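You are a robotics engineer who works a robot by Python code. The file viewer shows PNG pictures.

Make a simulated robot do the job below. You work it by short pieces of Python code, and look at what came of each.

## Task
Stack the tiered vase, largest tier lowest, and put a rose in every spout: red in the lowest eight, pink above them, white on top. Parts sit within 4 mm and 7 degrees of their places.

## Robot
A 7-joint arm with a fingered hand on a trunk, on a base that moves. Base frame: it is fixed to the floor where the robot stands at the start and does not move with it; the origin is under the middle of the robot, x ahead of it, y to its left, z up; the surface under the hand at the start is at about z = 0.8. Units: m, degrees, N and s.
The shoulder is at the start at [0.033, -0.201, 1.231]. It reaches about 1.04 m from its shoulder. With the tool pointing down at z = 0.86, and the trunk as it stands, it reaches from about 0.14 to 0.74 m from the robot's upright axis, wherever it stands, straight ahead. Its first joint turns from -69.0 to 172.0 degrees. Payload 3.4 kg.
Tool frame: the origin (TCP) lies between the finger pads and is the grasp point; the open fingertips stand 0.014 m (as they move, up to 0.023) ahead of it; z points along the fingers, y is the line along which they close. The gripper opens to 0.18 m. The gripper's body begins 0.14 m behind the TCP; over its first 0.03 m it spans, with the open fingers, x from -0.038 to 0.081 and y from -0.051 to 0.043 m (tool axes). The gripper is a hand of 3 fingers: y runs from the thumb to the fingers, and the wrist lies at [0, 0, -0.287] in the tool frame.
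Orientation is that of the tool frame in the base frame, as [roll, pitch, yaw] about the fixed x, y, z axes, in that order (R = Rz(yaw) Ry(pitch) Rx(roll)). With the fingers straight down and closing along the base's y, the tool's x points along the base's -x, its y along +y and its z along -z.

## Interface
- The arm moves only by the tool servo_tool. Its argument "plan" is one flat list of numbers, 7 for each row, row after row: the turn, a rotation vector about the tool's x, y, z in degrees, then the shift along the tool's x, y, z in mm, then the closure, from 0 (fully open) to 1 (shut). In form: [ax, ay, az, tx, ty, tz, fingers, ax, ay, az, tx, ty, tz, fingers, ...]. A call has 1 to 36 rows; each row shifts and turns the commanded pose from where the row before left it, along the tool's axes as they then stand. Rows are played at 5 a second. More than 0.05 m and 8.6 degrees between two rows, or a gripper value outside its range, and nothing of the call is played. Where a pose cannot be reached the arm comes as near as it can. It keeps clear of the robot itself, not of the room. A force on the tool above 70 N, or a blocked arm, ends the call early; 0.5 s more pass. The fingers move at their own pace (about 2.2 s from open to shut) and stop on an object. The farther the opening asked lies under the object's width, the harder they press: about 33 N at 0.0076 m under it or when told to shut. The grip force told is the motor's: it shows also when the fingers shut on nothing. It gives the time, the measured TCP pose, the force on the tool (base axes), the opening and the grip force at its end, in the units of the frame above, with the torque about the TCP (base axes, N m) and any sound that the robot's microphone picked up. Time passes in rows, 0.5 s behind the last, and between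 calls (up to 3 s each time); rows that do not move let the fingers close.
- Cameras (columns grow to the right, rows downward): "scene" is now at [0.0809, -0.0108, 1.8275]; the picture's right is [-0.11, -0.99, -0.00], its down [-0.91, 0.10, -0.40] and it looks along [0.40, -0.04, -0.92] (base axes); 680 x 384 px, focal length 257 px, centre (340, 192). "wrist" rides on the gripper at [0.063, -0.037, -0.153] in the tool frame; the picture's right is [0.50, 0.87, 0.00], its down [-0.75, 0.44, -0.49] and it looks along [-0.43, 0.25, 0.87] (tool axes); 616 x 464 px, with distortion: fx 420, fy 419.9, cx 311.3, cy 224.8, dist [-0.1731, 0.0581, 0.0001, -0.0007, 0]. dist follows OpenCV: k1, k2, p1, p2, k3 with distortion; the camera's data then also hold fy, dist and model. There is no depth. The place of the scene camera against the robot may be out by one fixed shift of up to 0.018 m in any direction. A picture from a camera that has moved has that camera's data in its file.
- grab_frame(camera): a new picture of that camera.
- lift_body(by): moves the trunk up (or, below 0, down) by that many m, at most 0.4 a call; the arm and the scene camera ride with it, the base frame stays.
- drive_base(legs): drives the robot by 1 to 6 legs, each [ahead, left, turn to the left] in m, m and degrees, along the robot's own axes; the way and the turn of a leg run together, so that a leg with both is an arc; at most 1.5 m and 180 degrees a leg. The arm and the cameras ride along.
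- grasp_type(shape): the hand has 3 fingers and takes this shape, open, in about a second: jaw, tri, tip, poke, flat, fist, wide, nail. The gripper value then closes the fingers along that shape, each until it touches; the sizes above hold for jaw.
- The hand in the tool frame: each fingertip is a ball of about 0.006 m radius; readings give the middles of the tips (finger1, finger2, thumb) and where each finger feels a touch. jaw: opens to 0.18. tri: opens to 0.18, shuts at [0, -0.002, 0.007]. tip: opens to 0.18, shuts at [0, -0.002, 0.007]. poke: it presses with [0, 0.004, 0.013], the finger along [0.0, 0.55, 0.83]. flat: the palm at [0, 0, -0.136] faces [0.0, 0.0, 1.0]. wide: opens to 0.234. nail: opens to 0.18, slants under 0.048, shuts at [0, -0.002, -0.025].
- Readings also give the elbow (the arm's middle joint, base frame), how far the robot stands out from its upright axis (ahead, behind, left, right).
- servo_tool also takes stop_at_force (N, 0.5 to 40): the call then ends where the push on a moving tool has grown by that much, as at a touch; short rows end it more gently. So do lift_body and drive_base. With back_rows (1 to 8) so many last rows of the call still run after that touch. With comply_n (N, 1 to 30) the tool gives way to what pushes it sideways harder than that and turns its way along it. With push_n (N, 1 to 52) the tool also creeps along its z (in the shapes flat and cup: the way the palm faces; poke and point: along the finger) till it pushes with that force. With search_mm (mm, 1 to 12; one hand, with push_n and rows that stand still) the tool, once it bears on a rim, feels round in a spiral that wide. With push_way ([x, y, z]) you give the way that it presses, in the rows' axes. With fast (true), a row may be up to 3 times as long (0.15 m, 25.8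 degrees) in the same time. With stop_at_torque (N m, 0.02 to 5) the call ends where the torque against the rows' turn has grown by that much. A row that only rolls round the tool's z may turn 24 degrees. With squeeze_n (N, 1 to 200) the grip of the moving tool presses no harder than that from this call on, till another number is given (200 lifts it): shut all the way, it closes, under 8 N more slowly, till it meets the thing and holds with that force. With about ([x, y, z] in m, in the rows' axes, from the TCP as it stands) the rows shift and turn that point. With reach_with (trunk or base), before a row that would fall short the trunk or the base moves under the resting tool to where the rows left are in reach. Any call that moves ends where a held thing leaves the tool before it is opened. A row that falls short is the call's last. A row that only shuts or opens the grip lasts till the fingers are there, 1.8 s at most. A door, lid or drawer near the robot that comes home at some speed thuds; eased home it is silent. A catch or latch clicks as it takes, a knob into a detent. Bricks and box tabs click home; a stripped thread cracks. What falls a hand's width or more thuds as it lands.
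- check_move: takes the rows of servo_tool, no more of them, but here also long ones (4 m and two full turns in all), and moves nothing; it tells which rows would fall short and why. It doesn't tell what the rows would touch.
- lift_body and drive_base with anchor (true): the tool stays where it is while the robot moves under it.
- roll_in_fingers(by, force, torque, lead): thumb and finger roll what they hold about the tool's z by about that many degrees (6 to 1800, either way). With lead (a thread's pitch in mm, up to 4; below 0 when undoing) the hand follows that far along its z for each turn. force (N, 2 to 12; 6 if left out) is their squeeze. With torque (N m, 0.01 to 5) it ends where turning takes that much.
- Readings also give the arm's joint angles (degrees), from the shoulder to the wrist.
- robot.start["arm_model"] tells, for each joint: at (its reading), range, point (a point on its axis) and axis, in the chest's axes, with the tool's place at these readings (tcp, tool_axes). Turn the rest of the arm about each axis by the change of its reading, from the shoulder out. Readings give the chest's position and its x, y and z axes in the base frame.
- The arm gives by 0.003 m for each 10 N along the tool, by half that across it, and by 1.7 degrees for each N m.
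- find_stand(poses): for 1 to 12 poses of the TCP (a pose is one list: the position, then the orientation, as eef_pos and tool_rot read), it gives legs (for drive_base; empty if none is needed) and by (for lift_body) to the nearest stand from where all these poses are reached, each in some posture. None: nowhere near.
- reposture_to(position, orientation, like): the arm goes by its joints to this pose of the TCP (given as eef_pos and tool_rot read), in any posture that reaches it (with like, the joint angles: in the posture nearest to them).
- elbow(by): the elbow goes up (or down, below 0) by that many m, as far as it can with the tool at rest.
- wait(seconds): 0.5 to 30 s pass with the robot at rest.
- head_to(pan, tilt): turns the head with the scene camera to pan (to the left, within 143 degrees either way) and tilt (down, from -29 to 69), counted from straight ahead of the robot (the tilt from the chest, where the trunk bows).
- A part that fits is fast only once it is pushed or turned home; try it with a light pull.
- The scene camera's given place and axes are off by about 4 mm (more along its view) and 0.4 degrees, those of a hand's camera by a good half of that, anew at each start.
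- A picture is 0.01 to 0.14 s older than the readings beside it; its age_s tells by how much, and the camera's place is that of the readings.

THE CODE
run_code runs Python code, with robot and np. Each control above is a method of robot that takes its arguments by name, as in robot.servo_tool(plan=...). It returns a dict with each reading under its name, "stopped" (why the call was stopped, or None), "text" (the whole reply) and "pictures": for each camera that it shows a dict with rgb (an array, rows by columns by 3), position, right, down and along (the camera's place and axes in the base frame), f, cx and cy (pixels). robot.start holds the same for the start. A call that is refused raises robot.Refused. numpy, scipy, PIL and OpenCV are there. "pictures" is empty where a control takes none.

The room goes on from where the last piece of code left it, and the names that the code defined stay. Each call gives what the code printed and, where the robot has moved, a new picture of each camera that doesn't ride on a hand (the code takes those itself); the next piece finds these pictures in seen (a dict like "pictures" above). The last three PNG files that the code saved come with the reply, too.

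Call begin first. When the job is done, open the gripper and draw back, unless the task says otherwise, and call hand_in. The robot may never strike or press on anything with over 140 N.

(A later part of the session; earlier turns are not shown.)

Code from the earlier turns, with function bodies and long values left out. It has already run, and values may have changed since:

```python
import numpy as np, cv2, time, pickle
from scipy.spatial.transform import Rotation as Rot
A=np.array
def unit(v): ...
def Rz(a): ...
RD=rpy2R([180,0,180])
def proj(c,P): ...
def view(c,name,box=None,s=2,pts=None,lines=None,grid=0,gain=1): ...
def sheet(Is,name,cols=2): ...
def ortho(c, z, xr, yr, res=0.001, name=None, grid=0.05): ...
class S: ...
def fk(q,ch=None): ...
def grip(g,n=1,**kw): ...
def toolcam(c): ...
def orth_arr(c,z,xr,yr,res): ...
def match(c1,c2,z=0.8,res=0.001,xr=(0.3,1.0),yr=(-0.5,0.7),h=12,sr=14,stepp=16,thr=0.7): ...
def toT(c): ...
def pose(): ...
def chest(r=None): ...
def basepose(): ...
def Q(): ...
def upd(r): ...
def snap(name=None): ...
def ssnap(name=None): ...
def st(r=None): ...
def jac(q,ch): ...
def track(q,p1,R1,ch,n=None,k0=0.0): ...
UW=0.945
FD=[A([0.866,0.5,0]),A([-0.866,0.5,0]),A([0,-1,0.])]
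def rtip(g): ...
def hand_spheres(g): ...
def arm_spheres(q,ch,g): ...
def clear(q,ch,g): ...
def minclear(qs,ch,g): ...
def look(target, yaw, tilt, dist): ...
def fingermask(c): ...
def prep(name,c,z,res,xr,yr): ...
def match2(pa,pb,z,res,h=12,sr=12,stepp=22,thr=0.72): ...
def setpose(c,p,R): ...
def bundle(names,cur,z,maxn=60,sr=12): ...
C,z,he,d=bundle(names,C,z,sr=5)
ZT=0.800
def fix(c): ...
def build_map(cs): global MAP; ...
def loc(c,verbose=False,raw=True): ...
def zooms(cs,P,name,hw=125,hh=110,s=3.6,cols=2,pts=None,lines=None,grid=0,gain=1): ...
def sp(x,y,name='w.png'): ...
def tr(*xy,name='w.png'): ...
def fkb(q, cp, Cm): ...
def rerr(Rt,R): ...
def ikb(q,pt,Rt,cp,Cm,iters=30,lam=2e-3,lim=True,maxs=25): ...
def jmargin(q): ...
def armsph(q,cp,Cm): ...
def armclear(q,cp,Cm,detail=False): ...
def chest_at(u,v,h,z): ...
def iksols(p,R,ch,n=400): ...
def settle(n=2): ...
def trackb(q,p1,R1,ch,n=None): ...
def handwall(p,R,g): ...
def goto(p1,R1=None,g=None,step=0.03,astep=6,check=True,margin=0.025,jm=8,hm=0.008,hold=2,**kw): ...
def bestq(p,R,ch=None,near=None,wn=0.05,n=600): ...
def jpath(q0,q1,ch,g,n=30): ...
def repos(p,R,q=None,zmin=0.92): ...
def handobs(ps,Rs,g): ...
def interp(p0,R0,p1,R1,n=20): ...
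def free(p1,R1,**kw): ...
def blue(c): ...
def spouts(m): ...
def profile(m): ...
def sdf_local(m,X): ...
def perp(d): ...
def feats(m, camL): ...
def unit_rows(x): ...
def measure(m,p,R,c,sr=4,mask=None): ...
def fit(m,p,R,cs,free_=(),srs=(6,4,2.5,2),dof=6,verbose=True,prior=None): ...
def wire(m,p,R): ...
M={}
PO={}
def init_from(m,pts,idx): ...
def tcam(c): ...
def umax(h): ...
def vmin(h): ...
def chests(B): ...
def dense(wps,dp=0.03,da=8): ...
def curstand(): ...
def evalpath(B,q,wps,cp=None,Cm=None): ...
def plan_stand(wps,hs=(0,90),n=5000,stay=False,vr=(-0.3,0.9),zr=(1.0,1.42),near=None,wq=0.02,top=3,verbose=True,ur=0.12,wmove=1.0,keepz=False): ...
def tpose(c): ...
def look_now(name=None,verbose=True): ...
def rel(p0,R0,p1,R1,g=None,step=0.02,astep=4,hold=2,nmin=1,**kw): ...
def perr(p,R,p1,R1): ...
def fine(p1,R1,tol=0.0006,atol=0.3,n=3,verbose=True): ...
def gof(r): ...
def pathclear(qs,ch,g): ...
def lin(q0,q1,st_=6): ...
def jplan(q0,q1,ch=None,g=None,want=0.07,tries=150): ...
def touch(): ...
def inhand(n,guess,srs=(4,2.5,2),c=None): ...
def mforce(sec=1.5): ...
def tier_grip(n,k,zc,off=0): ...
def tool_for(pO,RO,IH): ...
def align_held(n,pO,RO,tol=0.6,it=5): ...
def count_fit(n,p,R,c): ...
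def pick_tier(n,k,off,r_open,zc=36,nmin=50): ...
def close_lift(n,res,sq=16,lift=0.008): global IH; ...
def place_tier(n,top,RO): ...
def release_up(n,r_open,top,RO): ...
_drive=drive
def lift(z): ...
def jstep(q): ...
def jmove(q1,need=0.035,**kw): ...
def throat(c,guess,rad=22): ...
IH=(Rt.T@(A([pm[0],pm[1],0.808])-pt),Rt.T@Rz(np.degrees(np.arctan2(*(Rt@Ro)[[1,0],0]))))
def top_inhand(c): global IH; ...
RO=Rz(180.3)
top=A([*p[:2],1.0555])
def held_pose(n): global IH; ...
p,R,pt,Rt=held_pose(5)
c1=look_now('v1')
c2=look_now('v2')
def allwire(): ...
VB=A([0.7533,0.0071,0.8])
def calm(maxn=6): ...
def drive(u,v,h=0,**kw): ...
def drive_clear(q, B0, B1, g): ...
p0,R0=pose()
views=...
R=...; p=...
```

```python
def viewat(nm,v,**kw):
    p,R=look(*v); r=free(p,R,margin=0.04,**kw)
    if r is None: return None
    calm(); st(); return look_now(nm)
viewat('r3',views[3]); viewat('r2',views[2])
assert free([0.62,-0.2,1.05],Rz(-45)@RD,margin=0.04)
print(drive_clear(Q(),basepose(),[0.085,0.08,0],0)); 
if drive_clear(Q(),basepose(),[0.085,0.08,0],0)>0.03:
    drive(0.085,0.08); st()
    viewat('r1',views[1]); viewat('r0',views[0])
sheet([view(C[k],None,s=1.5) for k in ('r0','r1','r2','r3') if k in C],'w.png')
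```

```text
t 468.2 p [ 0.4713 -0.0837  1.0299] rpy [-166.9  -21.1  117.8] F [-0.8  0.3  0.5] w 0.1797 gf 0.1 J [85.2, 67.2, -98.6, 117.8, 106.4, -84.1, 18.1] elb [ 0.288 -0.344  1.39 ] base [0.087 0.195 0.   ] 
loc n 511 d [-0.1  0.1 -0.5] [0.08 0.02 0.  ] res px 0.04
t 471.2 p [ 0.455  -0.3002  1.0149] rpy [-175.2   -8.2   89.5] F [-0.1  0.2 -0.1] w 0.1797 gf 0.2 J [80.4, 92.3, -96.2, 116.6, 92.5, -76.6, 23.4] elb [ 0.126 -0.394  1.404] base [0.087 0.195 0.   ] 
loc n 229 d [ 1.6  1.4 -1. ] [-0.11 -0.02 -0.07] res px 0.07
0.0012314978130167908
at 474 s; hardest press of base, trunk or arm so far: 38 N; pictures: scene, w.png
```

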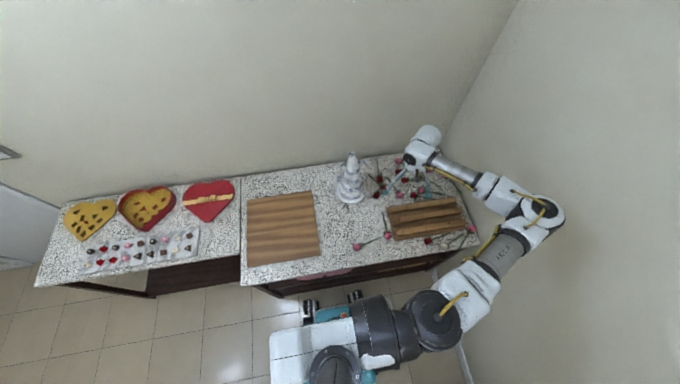

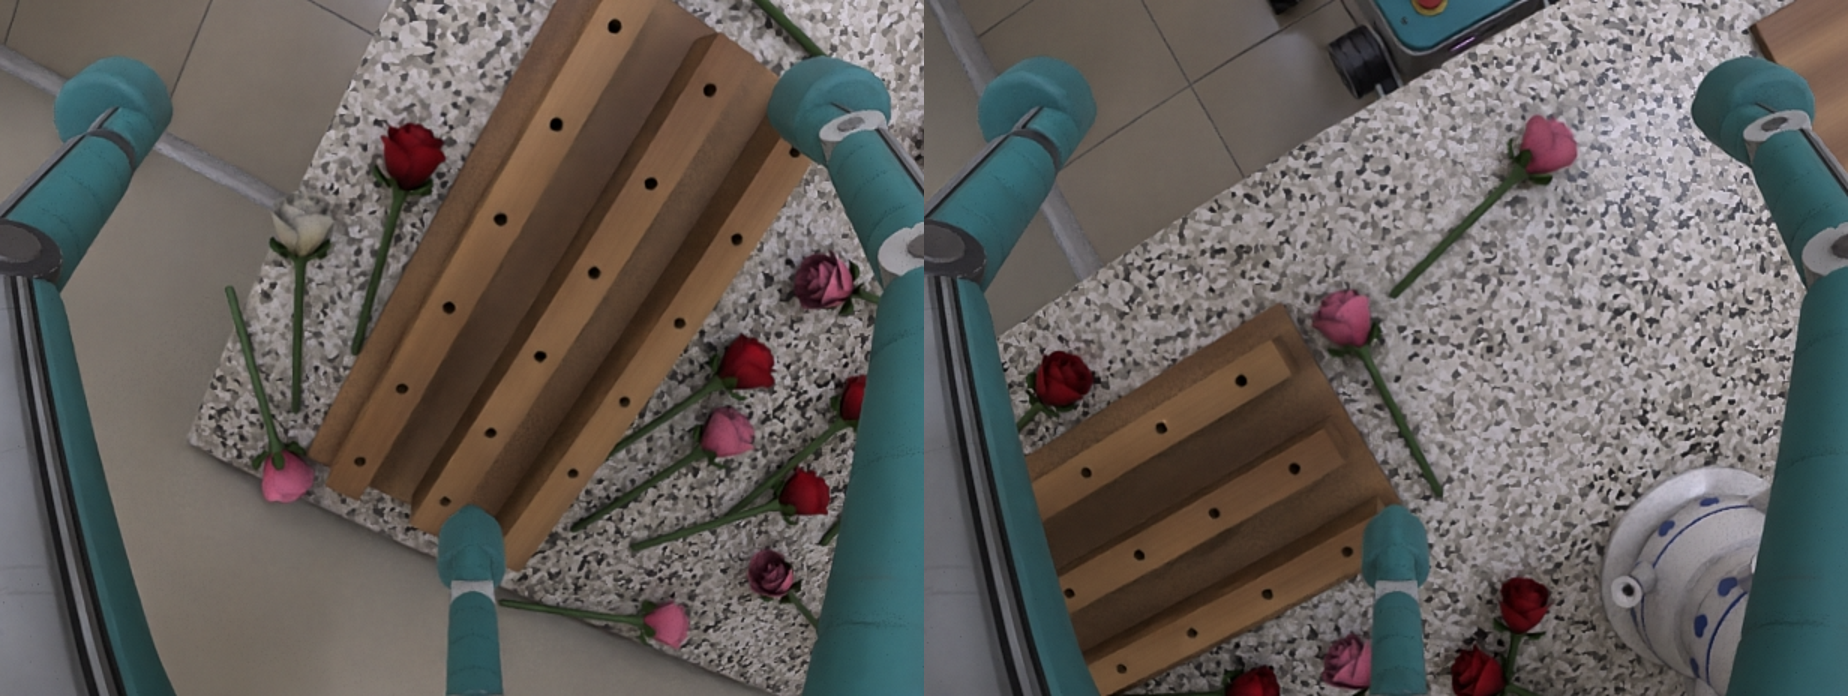

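```python
viewat('r0',([0.76,-0.22,0.8],-50,15,0.38))
viewat('r1',([0.78,-0.36,0.8],-80,25,0.40))
sheet([view(C[k],None,s=1.5) for k in ('r0','r1') if k in C],'w.png')
Is=[ortho(C[k],0.81,(0.33,0.98),(-0.60,0.05),res=0.0007) for k in ('r0','r1','r2','a3') if k in C]
sheet(Is,'o.png')
```

```text
t 476.2 p [ 0.6982 -0.1978  1.0027] rpy [-172.5  -12.2  129.4] F [-0.1  0.6  0.7] w 0.1797 gf 0.0 J [82.9, 44.4, -95.9, 65.7, 98.9, -88.8, -19.3] elb [ 0.407 -0.253  1.374] base [0.087 0.195 0.   ] 
loc n 454 d [-0.2  0.2 -1.1] [ 0.07 -0.03 -0.  ] res px 0.06
t 478.7 p [ 0.7099 -0.2757  1.0034] rpy [-177.7   -4.4   99.7] F [0.3 0.8 1.1] w 0.1797 gf 0.2 J [84.9, 53.9, -98.3, 70.9, 95.5, -78.9, 6.8] elb [ 0.361 -0.299  1.379] base [0.087 0.195 0.   ] 
loc n 319 d [-0.3  1.6 -0.1] [-0.08 -0.11  0.03] res px 0.07
at 479 s; hardest press of base, trunk or arm so far: 38 N; pictures: scene, w.png, o.png
```

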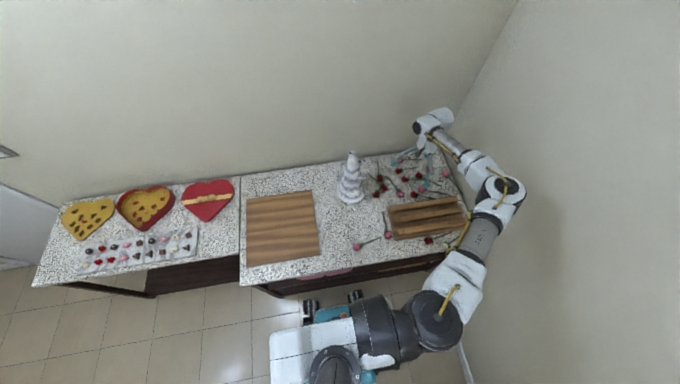

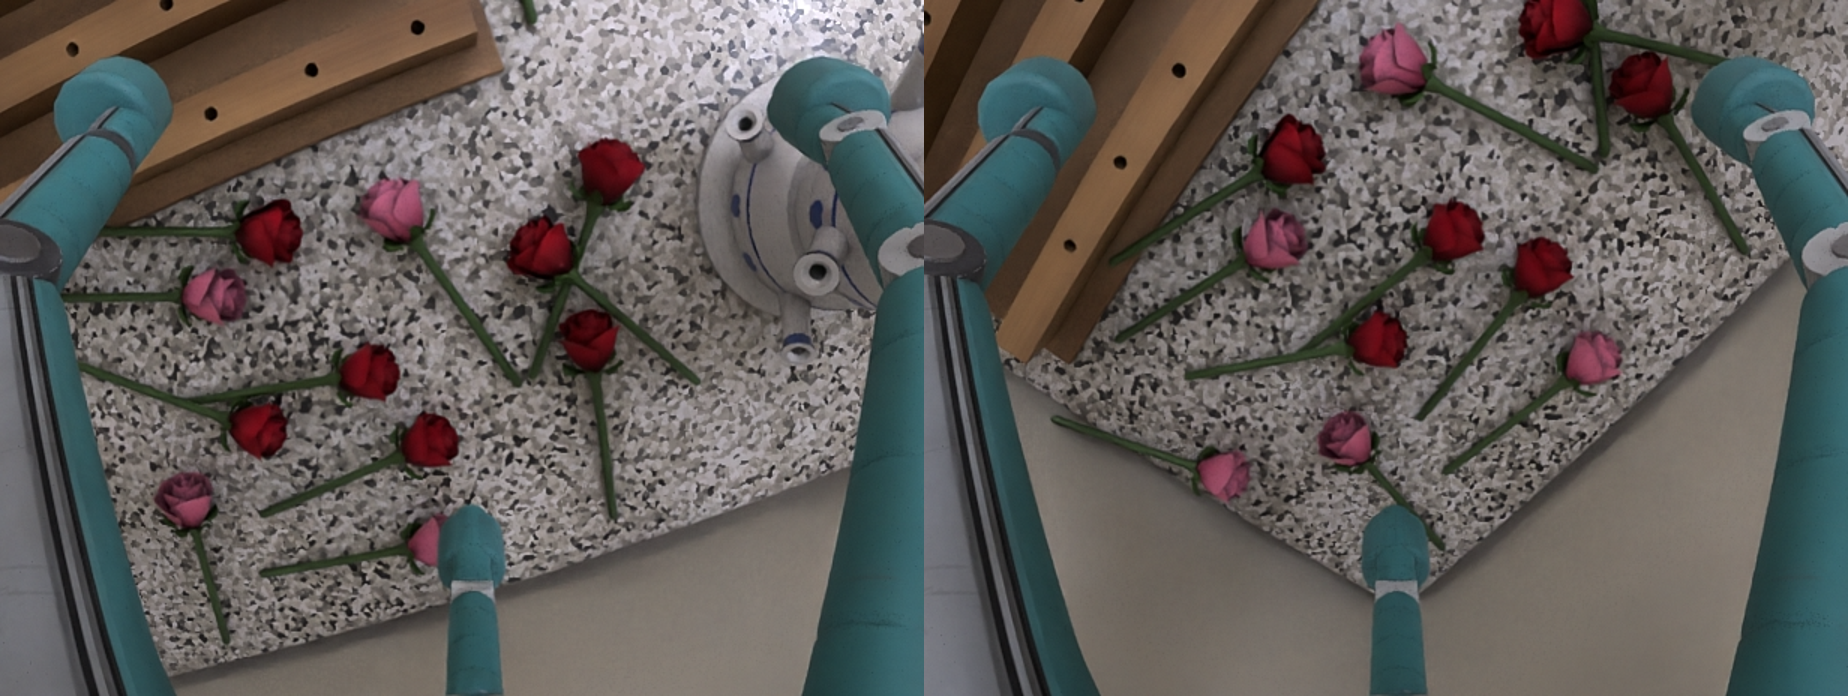

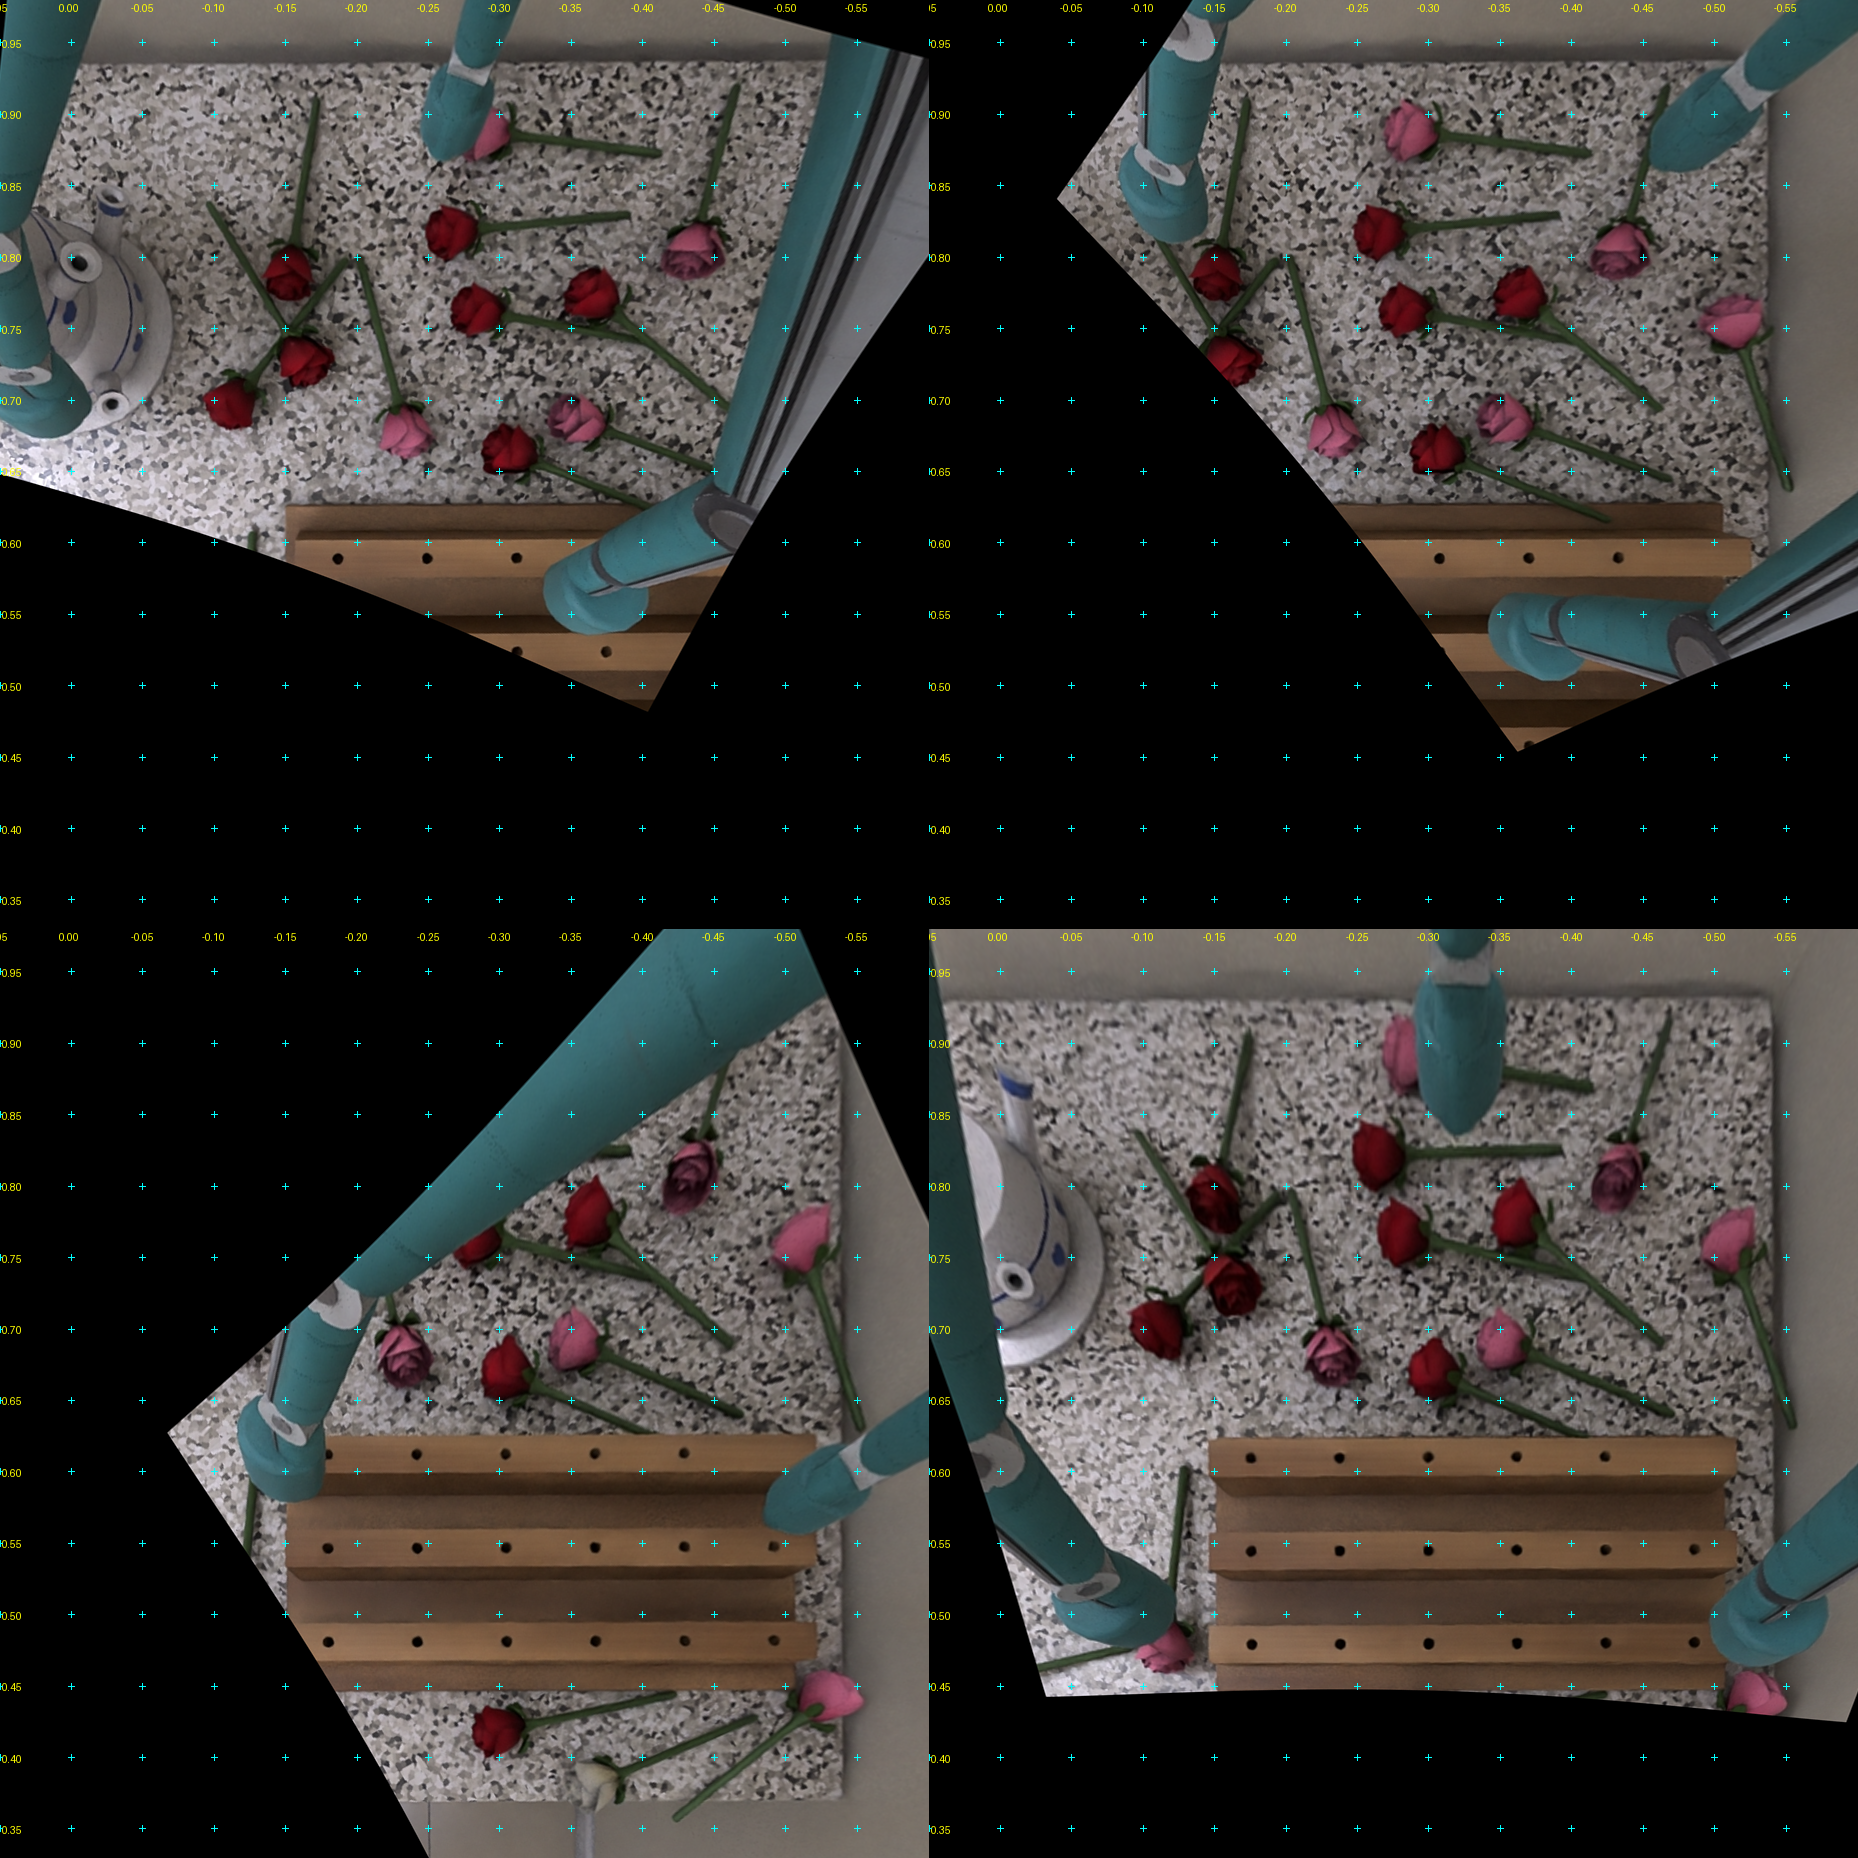

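```python
SP={}
for n in (1,2,3,4,5):
    mo,dd=spouts(M[n]); p,R=PO[n]
    for j in range(len(mo)):
        d=R@dd[j]; az=int(round(np.degrees(np.arctan2(d[1],d[0]))/45)*45)%360 if n<5 else 0
        SP[(n,az)]=(p+R@mo[j],d)
def hand_fine(g):
    r=rtip(g); out=[]
    rk=0.055+(r-0.005)*0.42; zk=-0.055-(r-0.005)*0.14
    for d in FD:
        tip=d*r+A([0,0,0.007]); pad=d*(r+0.008)+A([0,0,-0.003]); j2=d*(r*0.8+0.021)+A([0,0,-0.016]); k=d*rk+A([0,0,zk]); b=d*0.036+A([0,0,-0.135])
        out+=[(tip,0.0065),(pad,0.009),(j2,0.008)]
        for t in np.linspace(0.15,1,7): out.append((j2+(k-j2)*t,0.008+0.001*t))
        for t in np.linspace(0.1,1,10): out.append((k+(b-k)*t,0.009))
    for z in (-0.165,-0.185,-0.21): out.append((A([0,0,z]),0.05))
    out+=[(A([0.066,-0.039,-0.16]),0.024),(A([0.04,-0.023,-0.17]),0.02),(A([0,0,-0.25]),0.05),(A([0,0,-0.287]),0.065)]
    return A([o[0] for o in out]),A([o[1] for o in out])
def vase_sdf(X):
    return np.min([sdf_local(M[n],(X-PO[n][0])@PO[n][1]) for n in (1,2,3,4,5)],0)
def seg_d(X,a,b):
    t=np.clip(((X-a)@(b-a))/((b-a)@(b-a)),0,1); return np.linalg.norm(X-a-t[...,None]*(b-a),axis=-1)
DEPTH=0.05; LST=0.105; GRIP=0.085
def rose_sdf(X,tip,d):
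    return np.minimum(seg_d(X,tip,tip+d*LST)-0.003,seg_d(X,tip+d*(LST+0.016),tip+d*(LST+0.022))-0.019)
def ins_R(key,phi):
    mo,d=SP[key]; er=unit([d[0],d[1],0]) if key[0]<5 else A([1.,0,0]); et=np.cross([0,0,1.],er); up=np.cross(d,et)
    h=np.cos(np.radians(phi))*up+np.sin(np.radians(phi))*et; z=-h
    return np.stack([d,np.cross(z,d),z],1)
STEM0=A([0,-0.0028,0.007])
def ins_pose(key,phi,out,grip_=None):
    # out = how far the tip stands outside the mouth (negative inside)
    mo,d=SP[key]; R=ins_R(key,phi); return mo+d*(out+(grip_ or GRIP))-R@STEM0,R
G_ST=0.945; G_OP=0.85
def ins_clear(key,phi,placed,detail=False):
    X=[];rr=[]
    for o in np.linspace(-DEPTH,0.01,5):
        p,R=ins_pose(key,phi,o); hc,hr=hand_fine(G_ST); X.append(hc@R.T+p); rr.append(hr)
    p,R=ins_pose(key,phi,-DEPTH); hc,hr=hand_fine(G_OP)
    for b in (0,0.02,0.04,0.06): X.append(hc@R.T+p-b*R[:,2]); rr.append(hr)
    X=np.vstack(X); rr=np.concatenate(rr)
    d={'vase':(vase_sdf(X)-rr).min(),'wall':(UW-X[:,0]-rr).min(),'table':(X[:,2]-rr-ZT-0.036).min()}
    for k in placed:
        if k!=key: d[k]=(rose_sdf(X,SP[k][0]-SP[k][1]*DEPTH,SP[k][1])-rr).min()
    return d if detail else min(d.values())
phis=np.arange(-120,121,15)
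print('phi      ',' '.join('%4d'%f for f in phis))
for key in SP:
    for nm,pl in (('none',[]),('all',list(SP)),('lower',[k for k in SP if k[0]<=key[0]]),('upper',[k for k in SP if k[0]>=key[0]])):
        if key[1] in (0,45,90) or nm=='all': print('%-8s %-5s'%(key,nm),' '.join('%4d'%round(ins_clear(key,f,pl)*1000) for f in phis))
```

```text
phi       -120 -105  -90  -75  -60  -45  -30  -15    0   15   30   45   60   75   90  105  120
(1, 45)  none  -264 -244 -203 -145  -81  -15  -33  -39  -76  -42  -38  -26  -13    3   -4  -63 -118
(1, 45)  all   -264 -244 -203 -145  -81  -22  -65  -76  -76  -77  -61  -26  -25   -9   -4  -63 -118
(1, 45)  lower -264 -244 -203 -145  -81  -21  -33  -39  -76  -42  -38  -26  -21    3   -4  -63 -118
(1, 45)  upper -264 -244 -203 -145  -81  -22  -65  -76  -76  -77  -61  -26  -25   -9   -4  -63 -118
(1, 135) all   -121  -66  -44  -86 -108 -108  -88  -76  -76  -77  -61  -26  -25   -9   -4  -63 -118
(1, 225) all   -121  -66  -11  -19  -17  -22  -65  -76  -76  -77  -86 -108 -109  -88  -48  -63 -118
(1, 315) all   -121  -66  -11  -19  -17  -22  -65  -76  -76  -77  -61  -26  -76 -141 -199 -241 -263
(2, 0)   none  -125  -71  -13   -7   -7  -12  -29  -31  -52  -32  -35  -23  -14   -5  -39  -71 -120
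(2, 0)   all   -125  -71  -21  -23  -21  -26  -59  -31  -60  -32  -58  -23  -24   -8  -39  -71 -120
(2, 0)   lower -125  -71  -21  -12  -21  -24  -29  -31  -52  -32  -35  -23  -24   -5  -39  -71 -120
(2, 0)   upper -125  -71  -13  -23  -21  -26  -59  -31  -60  -32  -58  -23  -24   -8  -39  -71 -120
(2, 90)  none  -178 -214 -227 -216 -181 -126  -53  -31  -52  -32  -35  -23  -14    0    6    1  -54
(2, 90)  all   -178 -214 -227 -216 -181 -126  -59  -31  -60  -32  -58  -23  -24   -8    5   -8  -54
(2, 90)  lower -178 -214 -227 -216 -181 -126  -53  -31  -52  -32  -35  -23  -24   -2    5   -8  -54
(2, 90)  upper -178 -214 -227 -216 -181 -126  -59  -31  -60  -32  -58  -23  -24   -8    6    1  -54
(2, 180) all    -57   -2  -21  -23  -21  -26  -59  -37  -60  -38  -58  -23  -24   -8    5   -8  -54
(2, 270) all    -57   -2  -21  -23  -21  -26  -59  -31  -60  -32  -58 -121 -178 -215 -227 -216 -182
(3, 45)  none  -248 -228 -188 -130  -66   -8  -17  -12  -20  -28  -35  -19  -12    1    6    6    6
(3, 45)  all   -248 -228 -188 -130  -66  -26  -25  -31  -48  -28  -35  -21  -25  -10    1   -6  -24
(3, 45)  lower -248 -228 -188 -130  -66  -26  -17  -12  -20  -28  -35  -21  -25   -3    1   -6  -24
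(3, 45)  upper -248 -228 -188 -130  -66  -26  -25  -31  -48  -28  -35  -21  -25  -10    6    6    6
(3, 135) all     -1   -4  -59 -101 -123 -124 -103  -63  -48  -28  -35  -21  -25  -10    1   -6  -24
(3, 225) all     -1   -4  -23  -26  -21  -26  -25  -31  -48  -60 -101 -124 -124 -104  -64   -6  -24
(3, 315) all     -1   -4  -23  -26  -21  -26  -25  -31  -48  -28  -35  -21  -60 -125 -184 -226 -248
(4, 0)   none  -106  -52    6    6    6    5    4    6    3  -11  -22   -9    1    4  -20  -52 -101
(4, 0)   all   -106  -52  -21  -15  -17  -20  -11  -22  -33  -19  -22  -17  -20   -8  -20  -52 -101
(4, 0)   lower -106  -52  -21  -15  -17  -20   -8    6    3  -11  -22  -17  -20   -8  -20  -52 -101
(4, 0)   upper -106  -52    6   -2  -17  -20  -11  -22  -33  -19  -22  -17  -20   -8  -20  -52 -101
(4, 90)  none  -178 -214 -227 -216 -181 -126  -53    6    3  -11  -22   -9    1    4    6    6    6
(4, 90)  all   -178 -214 -227 -216 -181 -126  -53  -22  -33  -19  -22  -17  -20   -8   -2   -6  -22
(4, 90)  lower -178 -214 -227 -216 -181 -126  -53    6    3  -11  -22  -17  -20   -8   -2   -6  -22
(4, 90)  upper -178 -214 -227 -216 -181 -126  -53  -22  -33  -19  -22  -17  -20   -8    6    6    6
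(4, 180) all     -2   -9  -21  -15  -17  -20  -28  -56  -66  -57  -31  -17  -20   -8   -2   -6  -22
(4, 270) all     -2   -9  -21  -15  -17  -20  -11  -22  -33  -19  -48 -121 -178 -215 -227 -216 -182
(5, 0)   none   -53    6    6    6    6    6    6    6    6    6    6    6    6    6    6    6  -48
(5, 0)   all    -53    6   -2  -26   -9    6    6    6   -2  -26   -9    6    6    6   -2  -26  -48
(5, 0)   lower  -53    6   -2  -26   -9    6    6    6   -2  -26   -9    6    6    6   -2  -26  -48
(5, 0)   upper  -53    6    6    6    6    6    6    6    6    6    6    6    6    6    6    6  -48
at 479 s; hardest press of base, trunk or arm so far: 38 N; pictures: none, as the robot has not moved
```

```python
def enh(c,lo,hi):
    d=dict(c); d['rgb']=np.clip((cv2.GaussianBlur(c['rgb'].astype(np.float32),(0,0),1.2)-lo)/(hi-lo)*255,0,255).astype(np.uint8); return d
ks=['a3','a4','r1','d3']
Is=[]
for k in ks:
    c=C[k]; P_=A([0.96,-0.58,0.80]); q=proj(c,P_)[0]; x0=int(np.clip(q[0]-90,0,436)); y0=int(np.clip(q[1]-50,0,304))
    sub=c['rgb'][y0:y0+160,x0:x0+180]; med=np.median(sub[-40:])
    L=[A([[u,v,0.75],[u,v,0.8],[u,v,0.9],[u,v,1.0]]) for u,v in ((0.945,-0.565),(0.975,-0.585))]
    Is.append(view(enh(c,med-25,med+25),None,box=(x0,y0,x0+180,y0+160),s=4.5,grid=20,lines=L))
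sheet(Is,'w.png')
```

```text
at 479 s; hardest press of base, trunk or arm so far: 38 N; pictures: w.png
```

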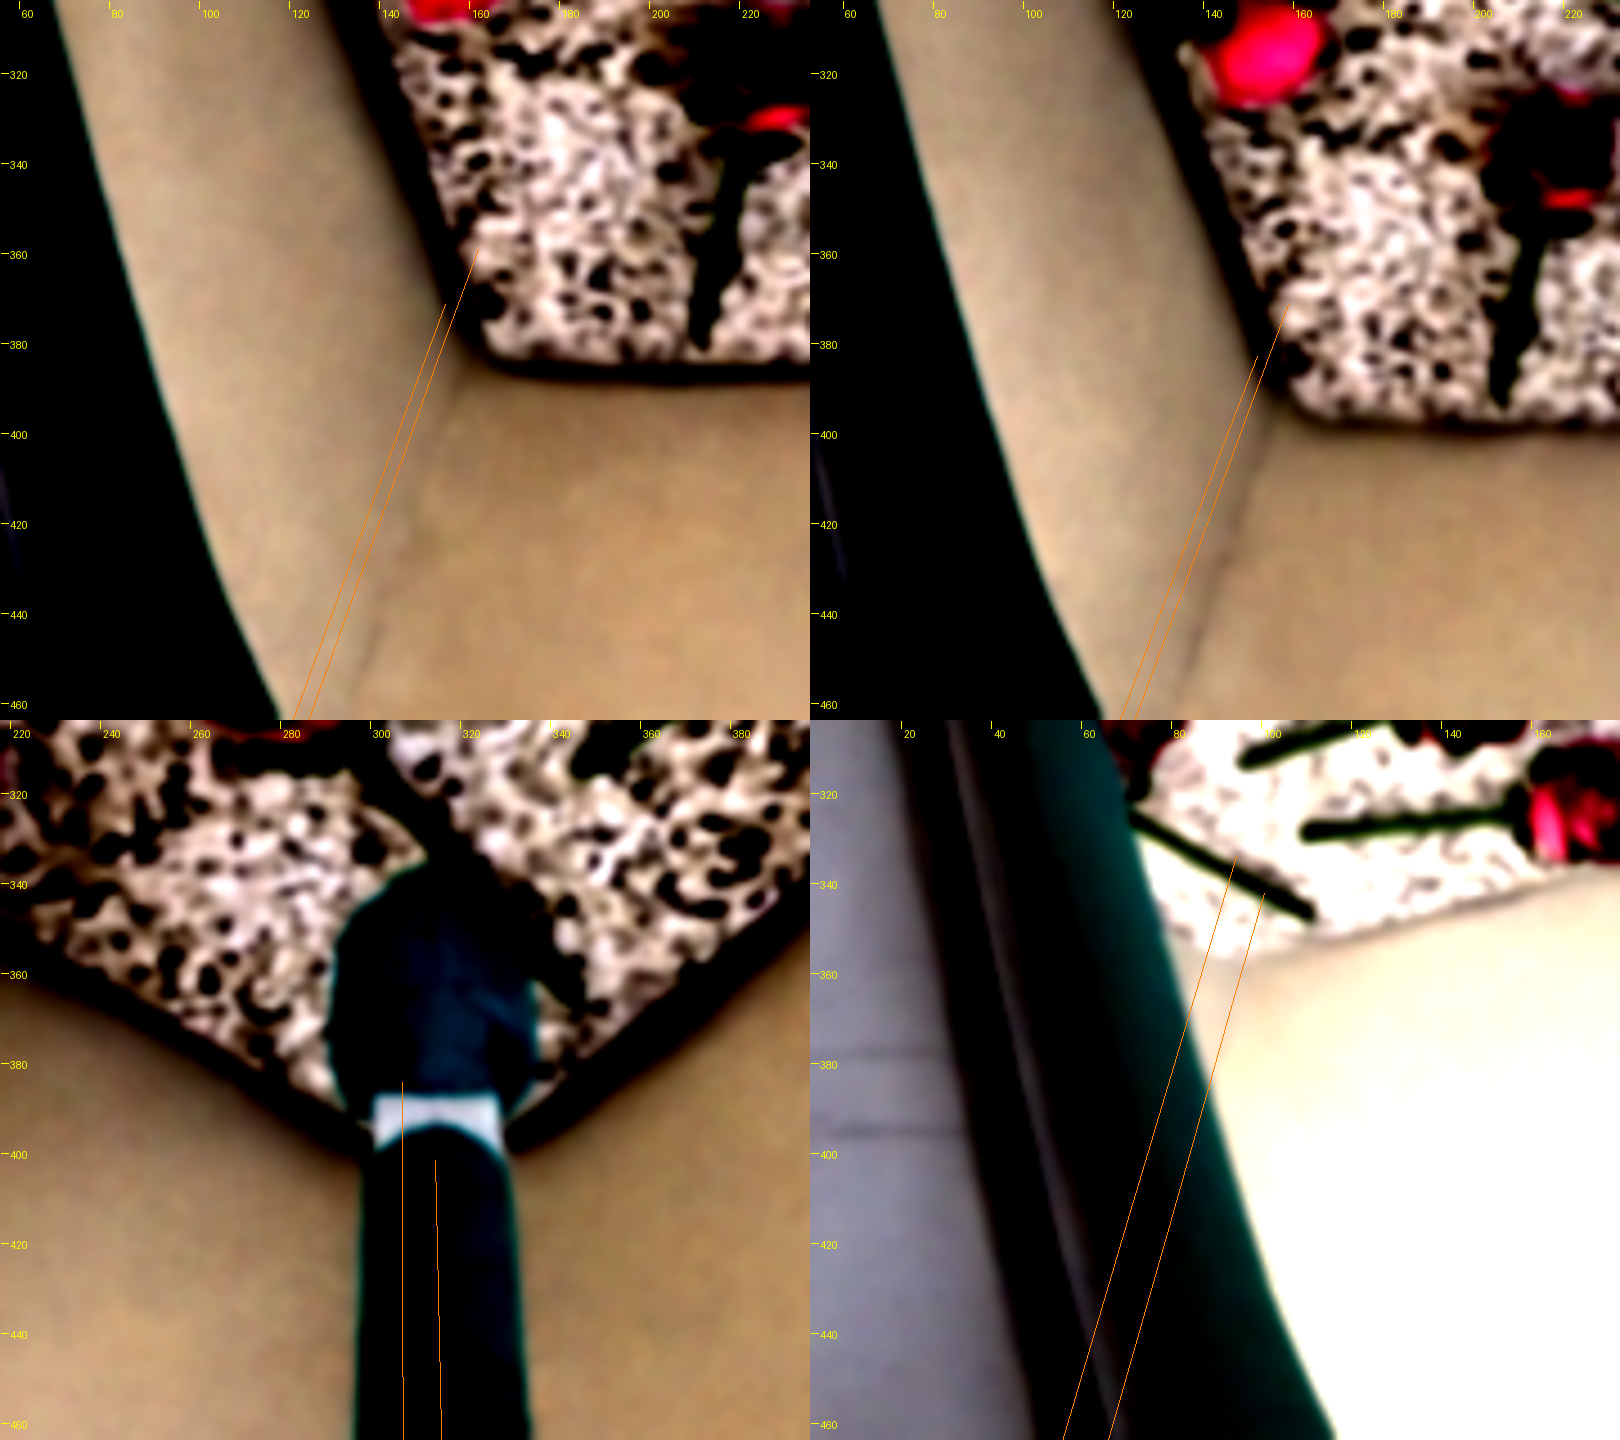

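```python
grip(0.97,2,squeeze_n=5)
p0,R0=pose()
def tiltR(R,zdir):
    z=R[:,2]; a=np.cross(z,unit(zdir)); return Rot.from_rotvec(unit(a)*np.arccos(z@unit(zdir))).as_matrix()@R
Rb=tiltR(R0,[0.72,0,-0.69])
assert goto([0.88,-0.22,1.0],Rb); assert goto([0.922,-0.22,1.0],Rb,hm=0.0); calm(); st()
p,R=pose(); r=rel(p,R,p+[0.06,0,0],R,step=0.002,stop_at_force=1.5,hold=0); st(); print(touch())
c=look_now(); pt,Rt=tpose(c); tips=A(S.r['fingertips'])@Rt.T+pt; print('back wall',tips[:,0].max()+0.006, pose()[0]-pt)
rel(*pose(),pose()[0]+[-0.05,0,0],pose()[1]); st()
Rr=tiltR(R0,[0.1,-0.72,-0.69])
assert goto([0.70,-0.36,1.0],R0,margin=0.04); assert goto([0.62,-0.53,1.0],Rr,hm=0.0,margin=0.04); calm(); st()
p,R=pose(); r=rel(p,R,p+[0,-0.06,0],R,step=0.002,stop_at_force=1.5,hold=0); st(); print(touch())
c=look_now(); pt,Rt=tpose(c); tips=A(S.r['fingertips'])@Rt.T+pt; print('right wall',tips[:,1].min()-0.006, pose()[0]-pt)
rel(*pose(),pose()[0]+[0,0.08,0],pose()[1]); st()
```

```text
t 485.9 p [ 0.9229 -0.2173  1.001 ] rpy [133.9   5.8  95.6] F [0.1 0.2 0.1] w 0.0075 gf 0.0 J [70.8, 50.1, -96.5, 72.6, 43.9, -28.3, 45.9] elb [ 0.364 -0.282  1.312] base [0.087 0.195 0.   ] 
STOP stopped in row 16: the force on the tool changed by as much as was asked; the commanded pose now lies on the row's line, as far along as the tool got
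t 489.7 p [ 0.9486 -0.22    1.004 ] rpy [133.9   5.8  95.6] F [-2.5  0.2 -0.1] w 0.0074 gf 0.0 J [72.6, 45.5, -97.6, 65.0, 51.0, -26.8, 39.7] elb [ 0.386 -0.258  1.314] base [0.087 0.195 0.   ] stopped in row 16: the force on the tool changed by as much as was asked; the commanded pose now lies on the row's line, as far along as the tool got
{'touch': [None, [-0.0049, 0.0067, 0.014], None]}
loc: few matches 5
back wall 0.9627449369348671 [-0.0001 -0.0004  0.0007]
t 491.0 p [ 0.8992 -0.2183  1.0024] rpy [133.9   5.8  95.6] F [-0.4 -0.3 -0.6] w 0.0072 gf 0.1 J [68.7, 53.6, -94.0, 78.3, 39.8, -30.3, 48.5] elb [ 0.35  -0.297  1.309] base [0.087 0.195 0.   ] 
goto error [-0.0027  0.0015  0.0031] 0.32581695208331074
t 496.3 p [ 0.6173 -0.5282  1.0029] rpy [-176.6   46.3  102.5] F [ 0.   0.4 -0.3] w 0.0072 gf 0.0 J [81.0, 70.5, -116.2, 89.9, 39.6, -75.7, 31.3] elb [ 0.262 -0.36   1.37 ] base [0.087 0.195 0.   ] 
STOP stopped in row 13: the force on the tool changed by as much as was asked; the commanded pose now lies on the row's line, as far along as the tool got
t 499.3 p [ 0.6182 -0.5495  1.0021] rpy [-176.6   46.3  102.5] F [0.5 0.2 0. ] w 0.0076 gf 0.1 J [80.3, 70.7, -115.6, 86.6, 39.9, -73.2, 29.2] elb [ 0.26  -0.361  1.371] base [0.087 0.195 0.   ] stopped in row 13: the force on the tool changed by as much as was asked; the commanded pose now lies on the row's line, as far along as the tool got
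{'touch': [None, [-0.0178, 0.0069, 0.0069], None]}
loc: few matches 2
right wall -0.565614404411037 [-0.0005  0.0003 -0.    ]
t 500.7 p [ 0.618  -0.4701  1.0008] rpy [-176.5   46.3  102.3] F [-0.3 -0.4  0.4] w 0.0071 gf 0.0 J [78.9, 68.7, -113.4, 96.3, 38.8, -82.8, 36.1] elb [ 0.274 -0.353  1.365] base [0.087 0.195 0.   ]
at 501 s; hardest press of base, trunk or arm so far: 38 N; pictures: scene
```

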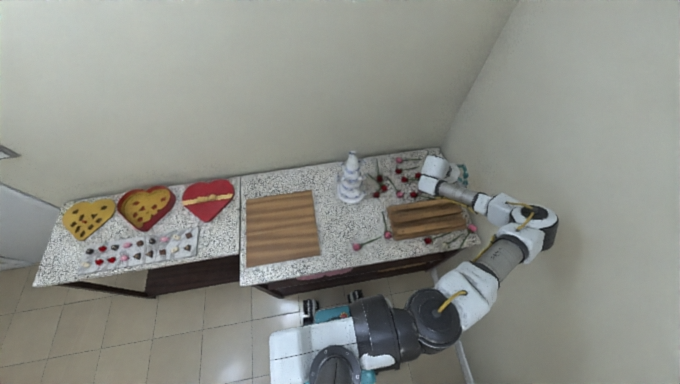

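```python
UW=0.961; VW=-0.566
assert goto([0.62,-0.28,1.03],Rz(-60)@RD,margin=0.04); st()
KI={}
for g in (0.94,0.86):
    grip(g,3); settle(2); KI[g]=(tcam(snap()),A(S.r['fingertips']))
def carve(c,tips):
    im=c['rgb'].astype(int); m=(((im[...,1]-im[...,0])>14)&((im[...,2]-im[...,0])>14)).astype(np.uint8); m=cv2.morphologyEx(m,cv2.MORPH_CLOSE,np.ones((5,5)))
    rr=np.arange(-0.012,0.035,0.0005); tt=np.arange(-0.016,0.0161,0.0005); zz=np.arange(-0.025,0.016,0.0005)
    Rg_,Tg,Zg=np.meshgrid(rr,tt,zz,indexing='ij'); ok=np.ones(Rg_.shape,bool); r0=np.hypot(tips[:,0],tips[:,1]).mean()
    for d in FD:
        e=np.cross([0,0,1.],d)
        for sg in (1,-1):
            P=(Rg_.ravel()+r0)[:,None]*d+sg*Tg.ravel()[:,None]*e+Zg.ravel()[:,None]*A([0,0,1.]); q=np.round(proj(c,P)).astype(int)
            ok&=m[np.clip(q[:,1],0,463),np.clip(q[:,0],0,615)].reshape(ok.shape)>0
    return ok,rr,tt,zz,r0
Is=[]
for g in KI:
    ok,rr,tt,zz,r0=carve(*KI[g]); print(g,r0)
    hw=ok.sum(1)*0.25
    print('   r:',' '.join('%4.0f'%(r*1000) for r in rr[::4]))
    for k in range(0,len(zz),4): print('%4.0f:'%(zz[k]*1000),' '.join('%4.1f'%h if h>0 else '   .' for h in hw[::4,k]))
    Is.append(view(KI[g][0],None,box=(180,100,450,330),s=3.3,gain=1.4))
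sheet(Is,'w.png')
```

```text
t 503.2 p [ 0.6215 -0.2795  1.0308] rpy [180.    0.1 120.3] F [-0.1  0.2  0.2] w 0.0071 gf 0.0 J [89.1, 70.7, -101.7, 100.0, 87.1, -77.7, -0.3] elb [ 0.268 -0.36   1.396] base [0.087 0.195 0.   ] 
0.94 0.011650297540280853
   r:  -12  -10   -8   -6   -4   -2    0    2    4    6    8   10   12   14   16   18   20   22   24   26   28   30   32   34
 -25:  8.8  8.8  9.2  8.2  3.8    .    .    .    .    .    .    .    .    .    .    .    .    .  4.2  4.8  3.2  1.8  0.2    .
 -23:  8.8  8.8  8.8  7.8  4.2    .    .    .    .    .    .    .    .  0.8    .  0.2    .    .    .  3.8  2.8  0.8    .    .
 -21:  7.2  8.2  8.2  6.8  1.8    .    .    .    .    .    .    .  1.2  1.8    .    .  1.8    .    .  1.8  1.8  0.2    .    .
 -19:  6.8  7.2  7.2  4.8    .    .    .    .    .    .    .  0.8  2.2  2.2    .    .  0.8    .    .    .  0.8    .    .    .
 -17:  6.2  6.8  6.2  2.2    .    .    .    .    .    .  0.8  2.2  3.2  2.8    .  1.0  1.0    .    .    .    .    .    .    .
 -15:  5.2  5.8  4.8  0.8    .    .    .    .    .  0.8  1.8  3.2  4.2  2.8    .  2.5  2.5    .  0.2    .    .    .    .    .
 -13:  4.8  5.2  3.2    .    .    .    .    .  0.8  1.8  3.2  4.2  5.2  2.8  0.8  2.5  4.0    .    .    .    .    .    .    .
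 -11:  4.2  3.8  2.2    .    .    .    .  0.2  1.8  2.8  4.2  5.2  6.2  3.8  1.2  2.0  3.0  1.0  1.0    .    .    .    .    .
  -9:  3.2  2.8    .    .    .    .    .  1.8  2.8  4.2  5.2  6.2  7.2  4.2  1.8  1.2  3.5  0.5  1.5    .    .    .    .    .
  -7:  2.2  1.8    .    .    .    .  0.8  2.8  3.8  5.2  6.2  7.2  8.8  4.8  2.8  2.2  3.2    .  2.5    .    .    .    .    .
  -5:  1.2  0.2    .    .    .    .  1.8  3.8  5.2  6.2  7.2  8.2  9.2  5.8  3.2  2.2  2.8    .  2.5    .    .    .    .    .
  -3:  0.8    .    .    .    .    .  3.2  4.8  6.2  7.2  8.2  9.8 10.2  6.8  5.2  3.8  2.2    .  0.5    .    .    .    .    .
  -1:    .    .    .    .    .  1.2  4.2  6.2  7.2  8.2  9.2 10.8 11.2  7.2  5.8  6.2  2.2    .    .    .    .    .    .    .
   1:    .    .    .    .    .  2.8  5.2  7.2  8.2  9.2 10.8 10.8 10.8  7.8  5.8  5.8  4.2    .    .    .    .    .    .    .
   3:  4.0    .    .    .  0.8  4.2  6.2  8.2  9.2 10.2 11.2 11.2 10.8  8.2  6.2  5.2  3.8  0.2  0.2    .    .    .    .    .
   5:  6.0    .    .    .  2.2  5.8  8.2  9.2 10.2 10.8 10.8 11.2 11.2  8.8  7.2  6.2  4.8  1.2  1.2    .    .    .    .    .
   7:  7.5  2.0    .    .  3.8  6.8  8.8 10.2 10.8 10.8 10.8 11.2 11.8  9.2  8.2  7.2  5.2  2.2  1.8    .    .    .    .    .
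   9:  7.0  0.5    .    .  4.2  6.2  8.2  9.8 10.8 11.2 11.2 11.2 10.8  9.8  8.2  7.2  5.8  2.8  0.8    .    .    .    .    .
  11:  5.5    .    .    .  3.2  4.8  7.8  9.2 10.2 10.8 10.8 10.8 10.2  9.2  7.2  6.2  5.2  3.8  0.2    .    .    .    .    .
  13:  3.5    .    .    .  0.8  4.2  6.8  8.2  9.8  9.8 10.2 10.2  9.2  8.2  6.8  5.8  4.2  2.8    .    .    .    .    .    .
  15:  2.0    .    .    .    .  3.2  4.8  8.2  9.2  9.8  9.8  9.2  8.8  7.8  5.8  4.8  3.8  2.2    .    .    .    .    .    .
0.86 0.01829497399214301
   r:  -12  -10   -8   -6   -4   -2    0    2    4    6    8   10   12   14   16   18   20   22   24   26   28   30   32   34
 -25:    .    .    .    .    .    .    .    .    .    .    .    .    .    .    .    .    .    .  4.8  3.8  2.8  0.8    .    .
 -23:    .    .    .    .    .    .    .    .    .    .    .    .  0.8    .    .  1.2    .    .  2.2  2.8  1.8    .    .    .
 -21:    .    .    .    .    .    .    .    .    .    .    .  0.8  1.8    .    .  0.2  0.2    .    .  1.8  0.8    .    .    .
 -19:    .    .    .    .    .    .    .    .    .    .  0.8  1.8  2.8  0.2    .  0.5  0.2    .    .    .    .    .    .    .
 -17:    .    .    .    .    .    .    .    .    .    .  1.8  2.8  3.8  1.2    .  2.0    .    .    .    .    .    .    .    .
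 -15:    .    .    .    .    .    .    .    .    .  0.8  2.8  3.8  4.8  1.8    .  3.0  1.0    .  0.2    .    .    .    .    .
 -13:    .    .    .    .    .    .    .    .  0.8  1.8  3.8  4.8  5.8  2.8  0.2  3.0  4.0  0.5  0.5    .    .    .    .    .
 -11:    .    .    .    .    .    .    .  0.2  1.8  3.2  4.8  5.8  6.8  3.2  0.8  2.0  3.5  0.5  1.0    .    .    .    .    .
  -9:    .    .    .    .    .    .    .  1.2  2.8  4.2  5.8  6.8  7.8  4.2  1.8  1.8  2.5    .  2.0    .    .    .    .    .
  -7:    .    .    .    .    .    .  1.2  2.2  3.8  5.8  6.8  7.8  8.8  4.8  2.8  1.8  2.2    .  2.0    .    .    .    .    .
  -5:    .    .    .    .    .    .  2.2  3.2  4.8  6.8  7.8  8.8  9.8  5.8  3.8  2.2  2.8    .  1.0    .    .    .    .    .
  -3:    .    .    .    .    .    .  3.2  4.8  5.8  7.8  8.8  9.8 11.2  6.2  4.8  3.2  2.8    .    .    .    .    .    .    .
  -1:    .    .    .    .    .  0.8  4.2  5.8  6.8  8.8  9.8 10.8 10.8  6.8  5.2  5.8  3.2  0.2    .    .    .    .    .    .
   1:    .    .    .    .    .  1.8  5.2  6.8  7.8  9.8 10.8 10.8 10.8  7.8  6.2  4.8  4.8  1.2    .    .    .    .    .    .
   3:    .    .    .    .    .  3.8  6.2  7.8  9.2 10.8 10.8 11.2 11.2  8.2  7.2  5.8  5.2  1.8  0.8    .    .    .    .    .
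   5:    .    .    .    .  1.8  4.8  7.2  8.8 10.2 11.2 11.2 11.2 11.2  9.2  7.8  6.8  5.8  2.8  1.8    .    .    .    .    .
   7:    .    .    .    .  3.2  6.2  8.2  9.8 11.2 11.2 11.2 11.2 11.2 10.2  8.8  7.2  6.2  3.8  2.2    .    .    .    .    .
   9:    .    .    .    .  3.2  6.2  8.2 10.2 10.8 11.2 11.2 11.2 10.8  9.2  8.2  6.8  5.8  3.8  0.8    .    .    .    .    .
  11:    .    .    .    .  3.2  5.8  7.8  9.8 10.2 10.8 10.8 10.2 10.2  8.8  7.8  5.8  4.8  3.2  0.8    .    .    .    .    .
  13:    .    .    .    .  1.8  4.8  6.8  8.8  9.8 10.2  9.8  9.8  9.8  7.8  6.8  5.2  4.2  3.2  0.2    .    .    .    .    .
  15:    .    .    .    .    .  3.8  5.2  8.2  9.2  9.2  9.2  9.2  8.8  7.2  6.2  4.8  3.2  1.8    .    .    .    .    .    .
at 506 s; hardest press of base, trunk or arm so far: 38 N; pictures: scene, w.png
```

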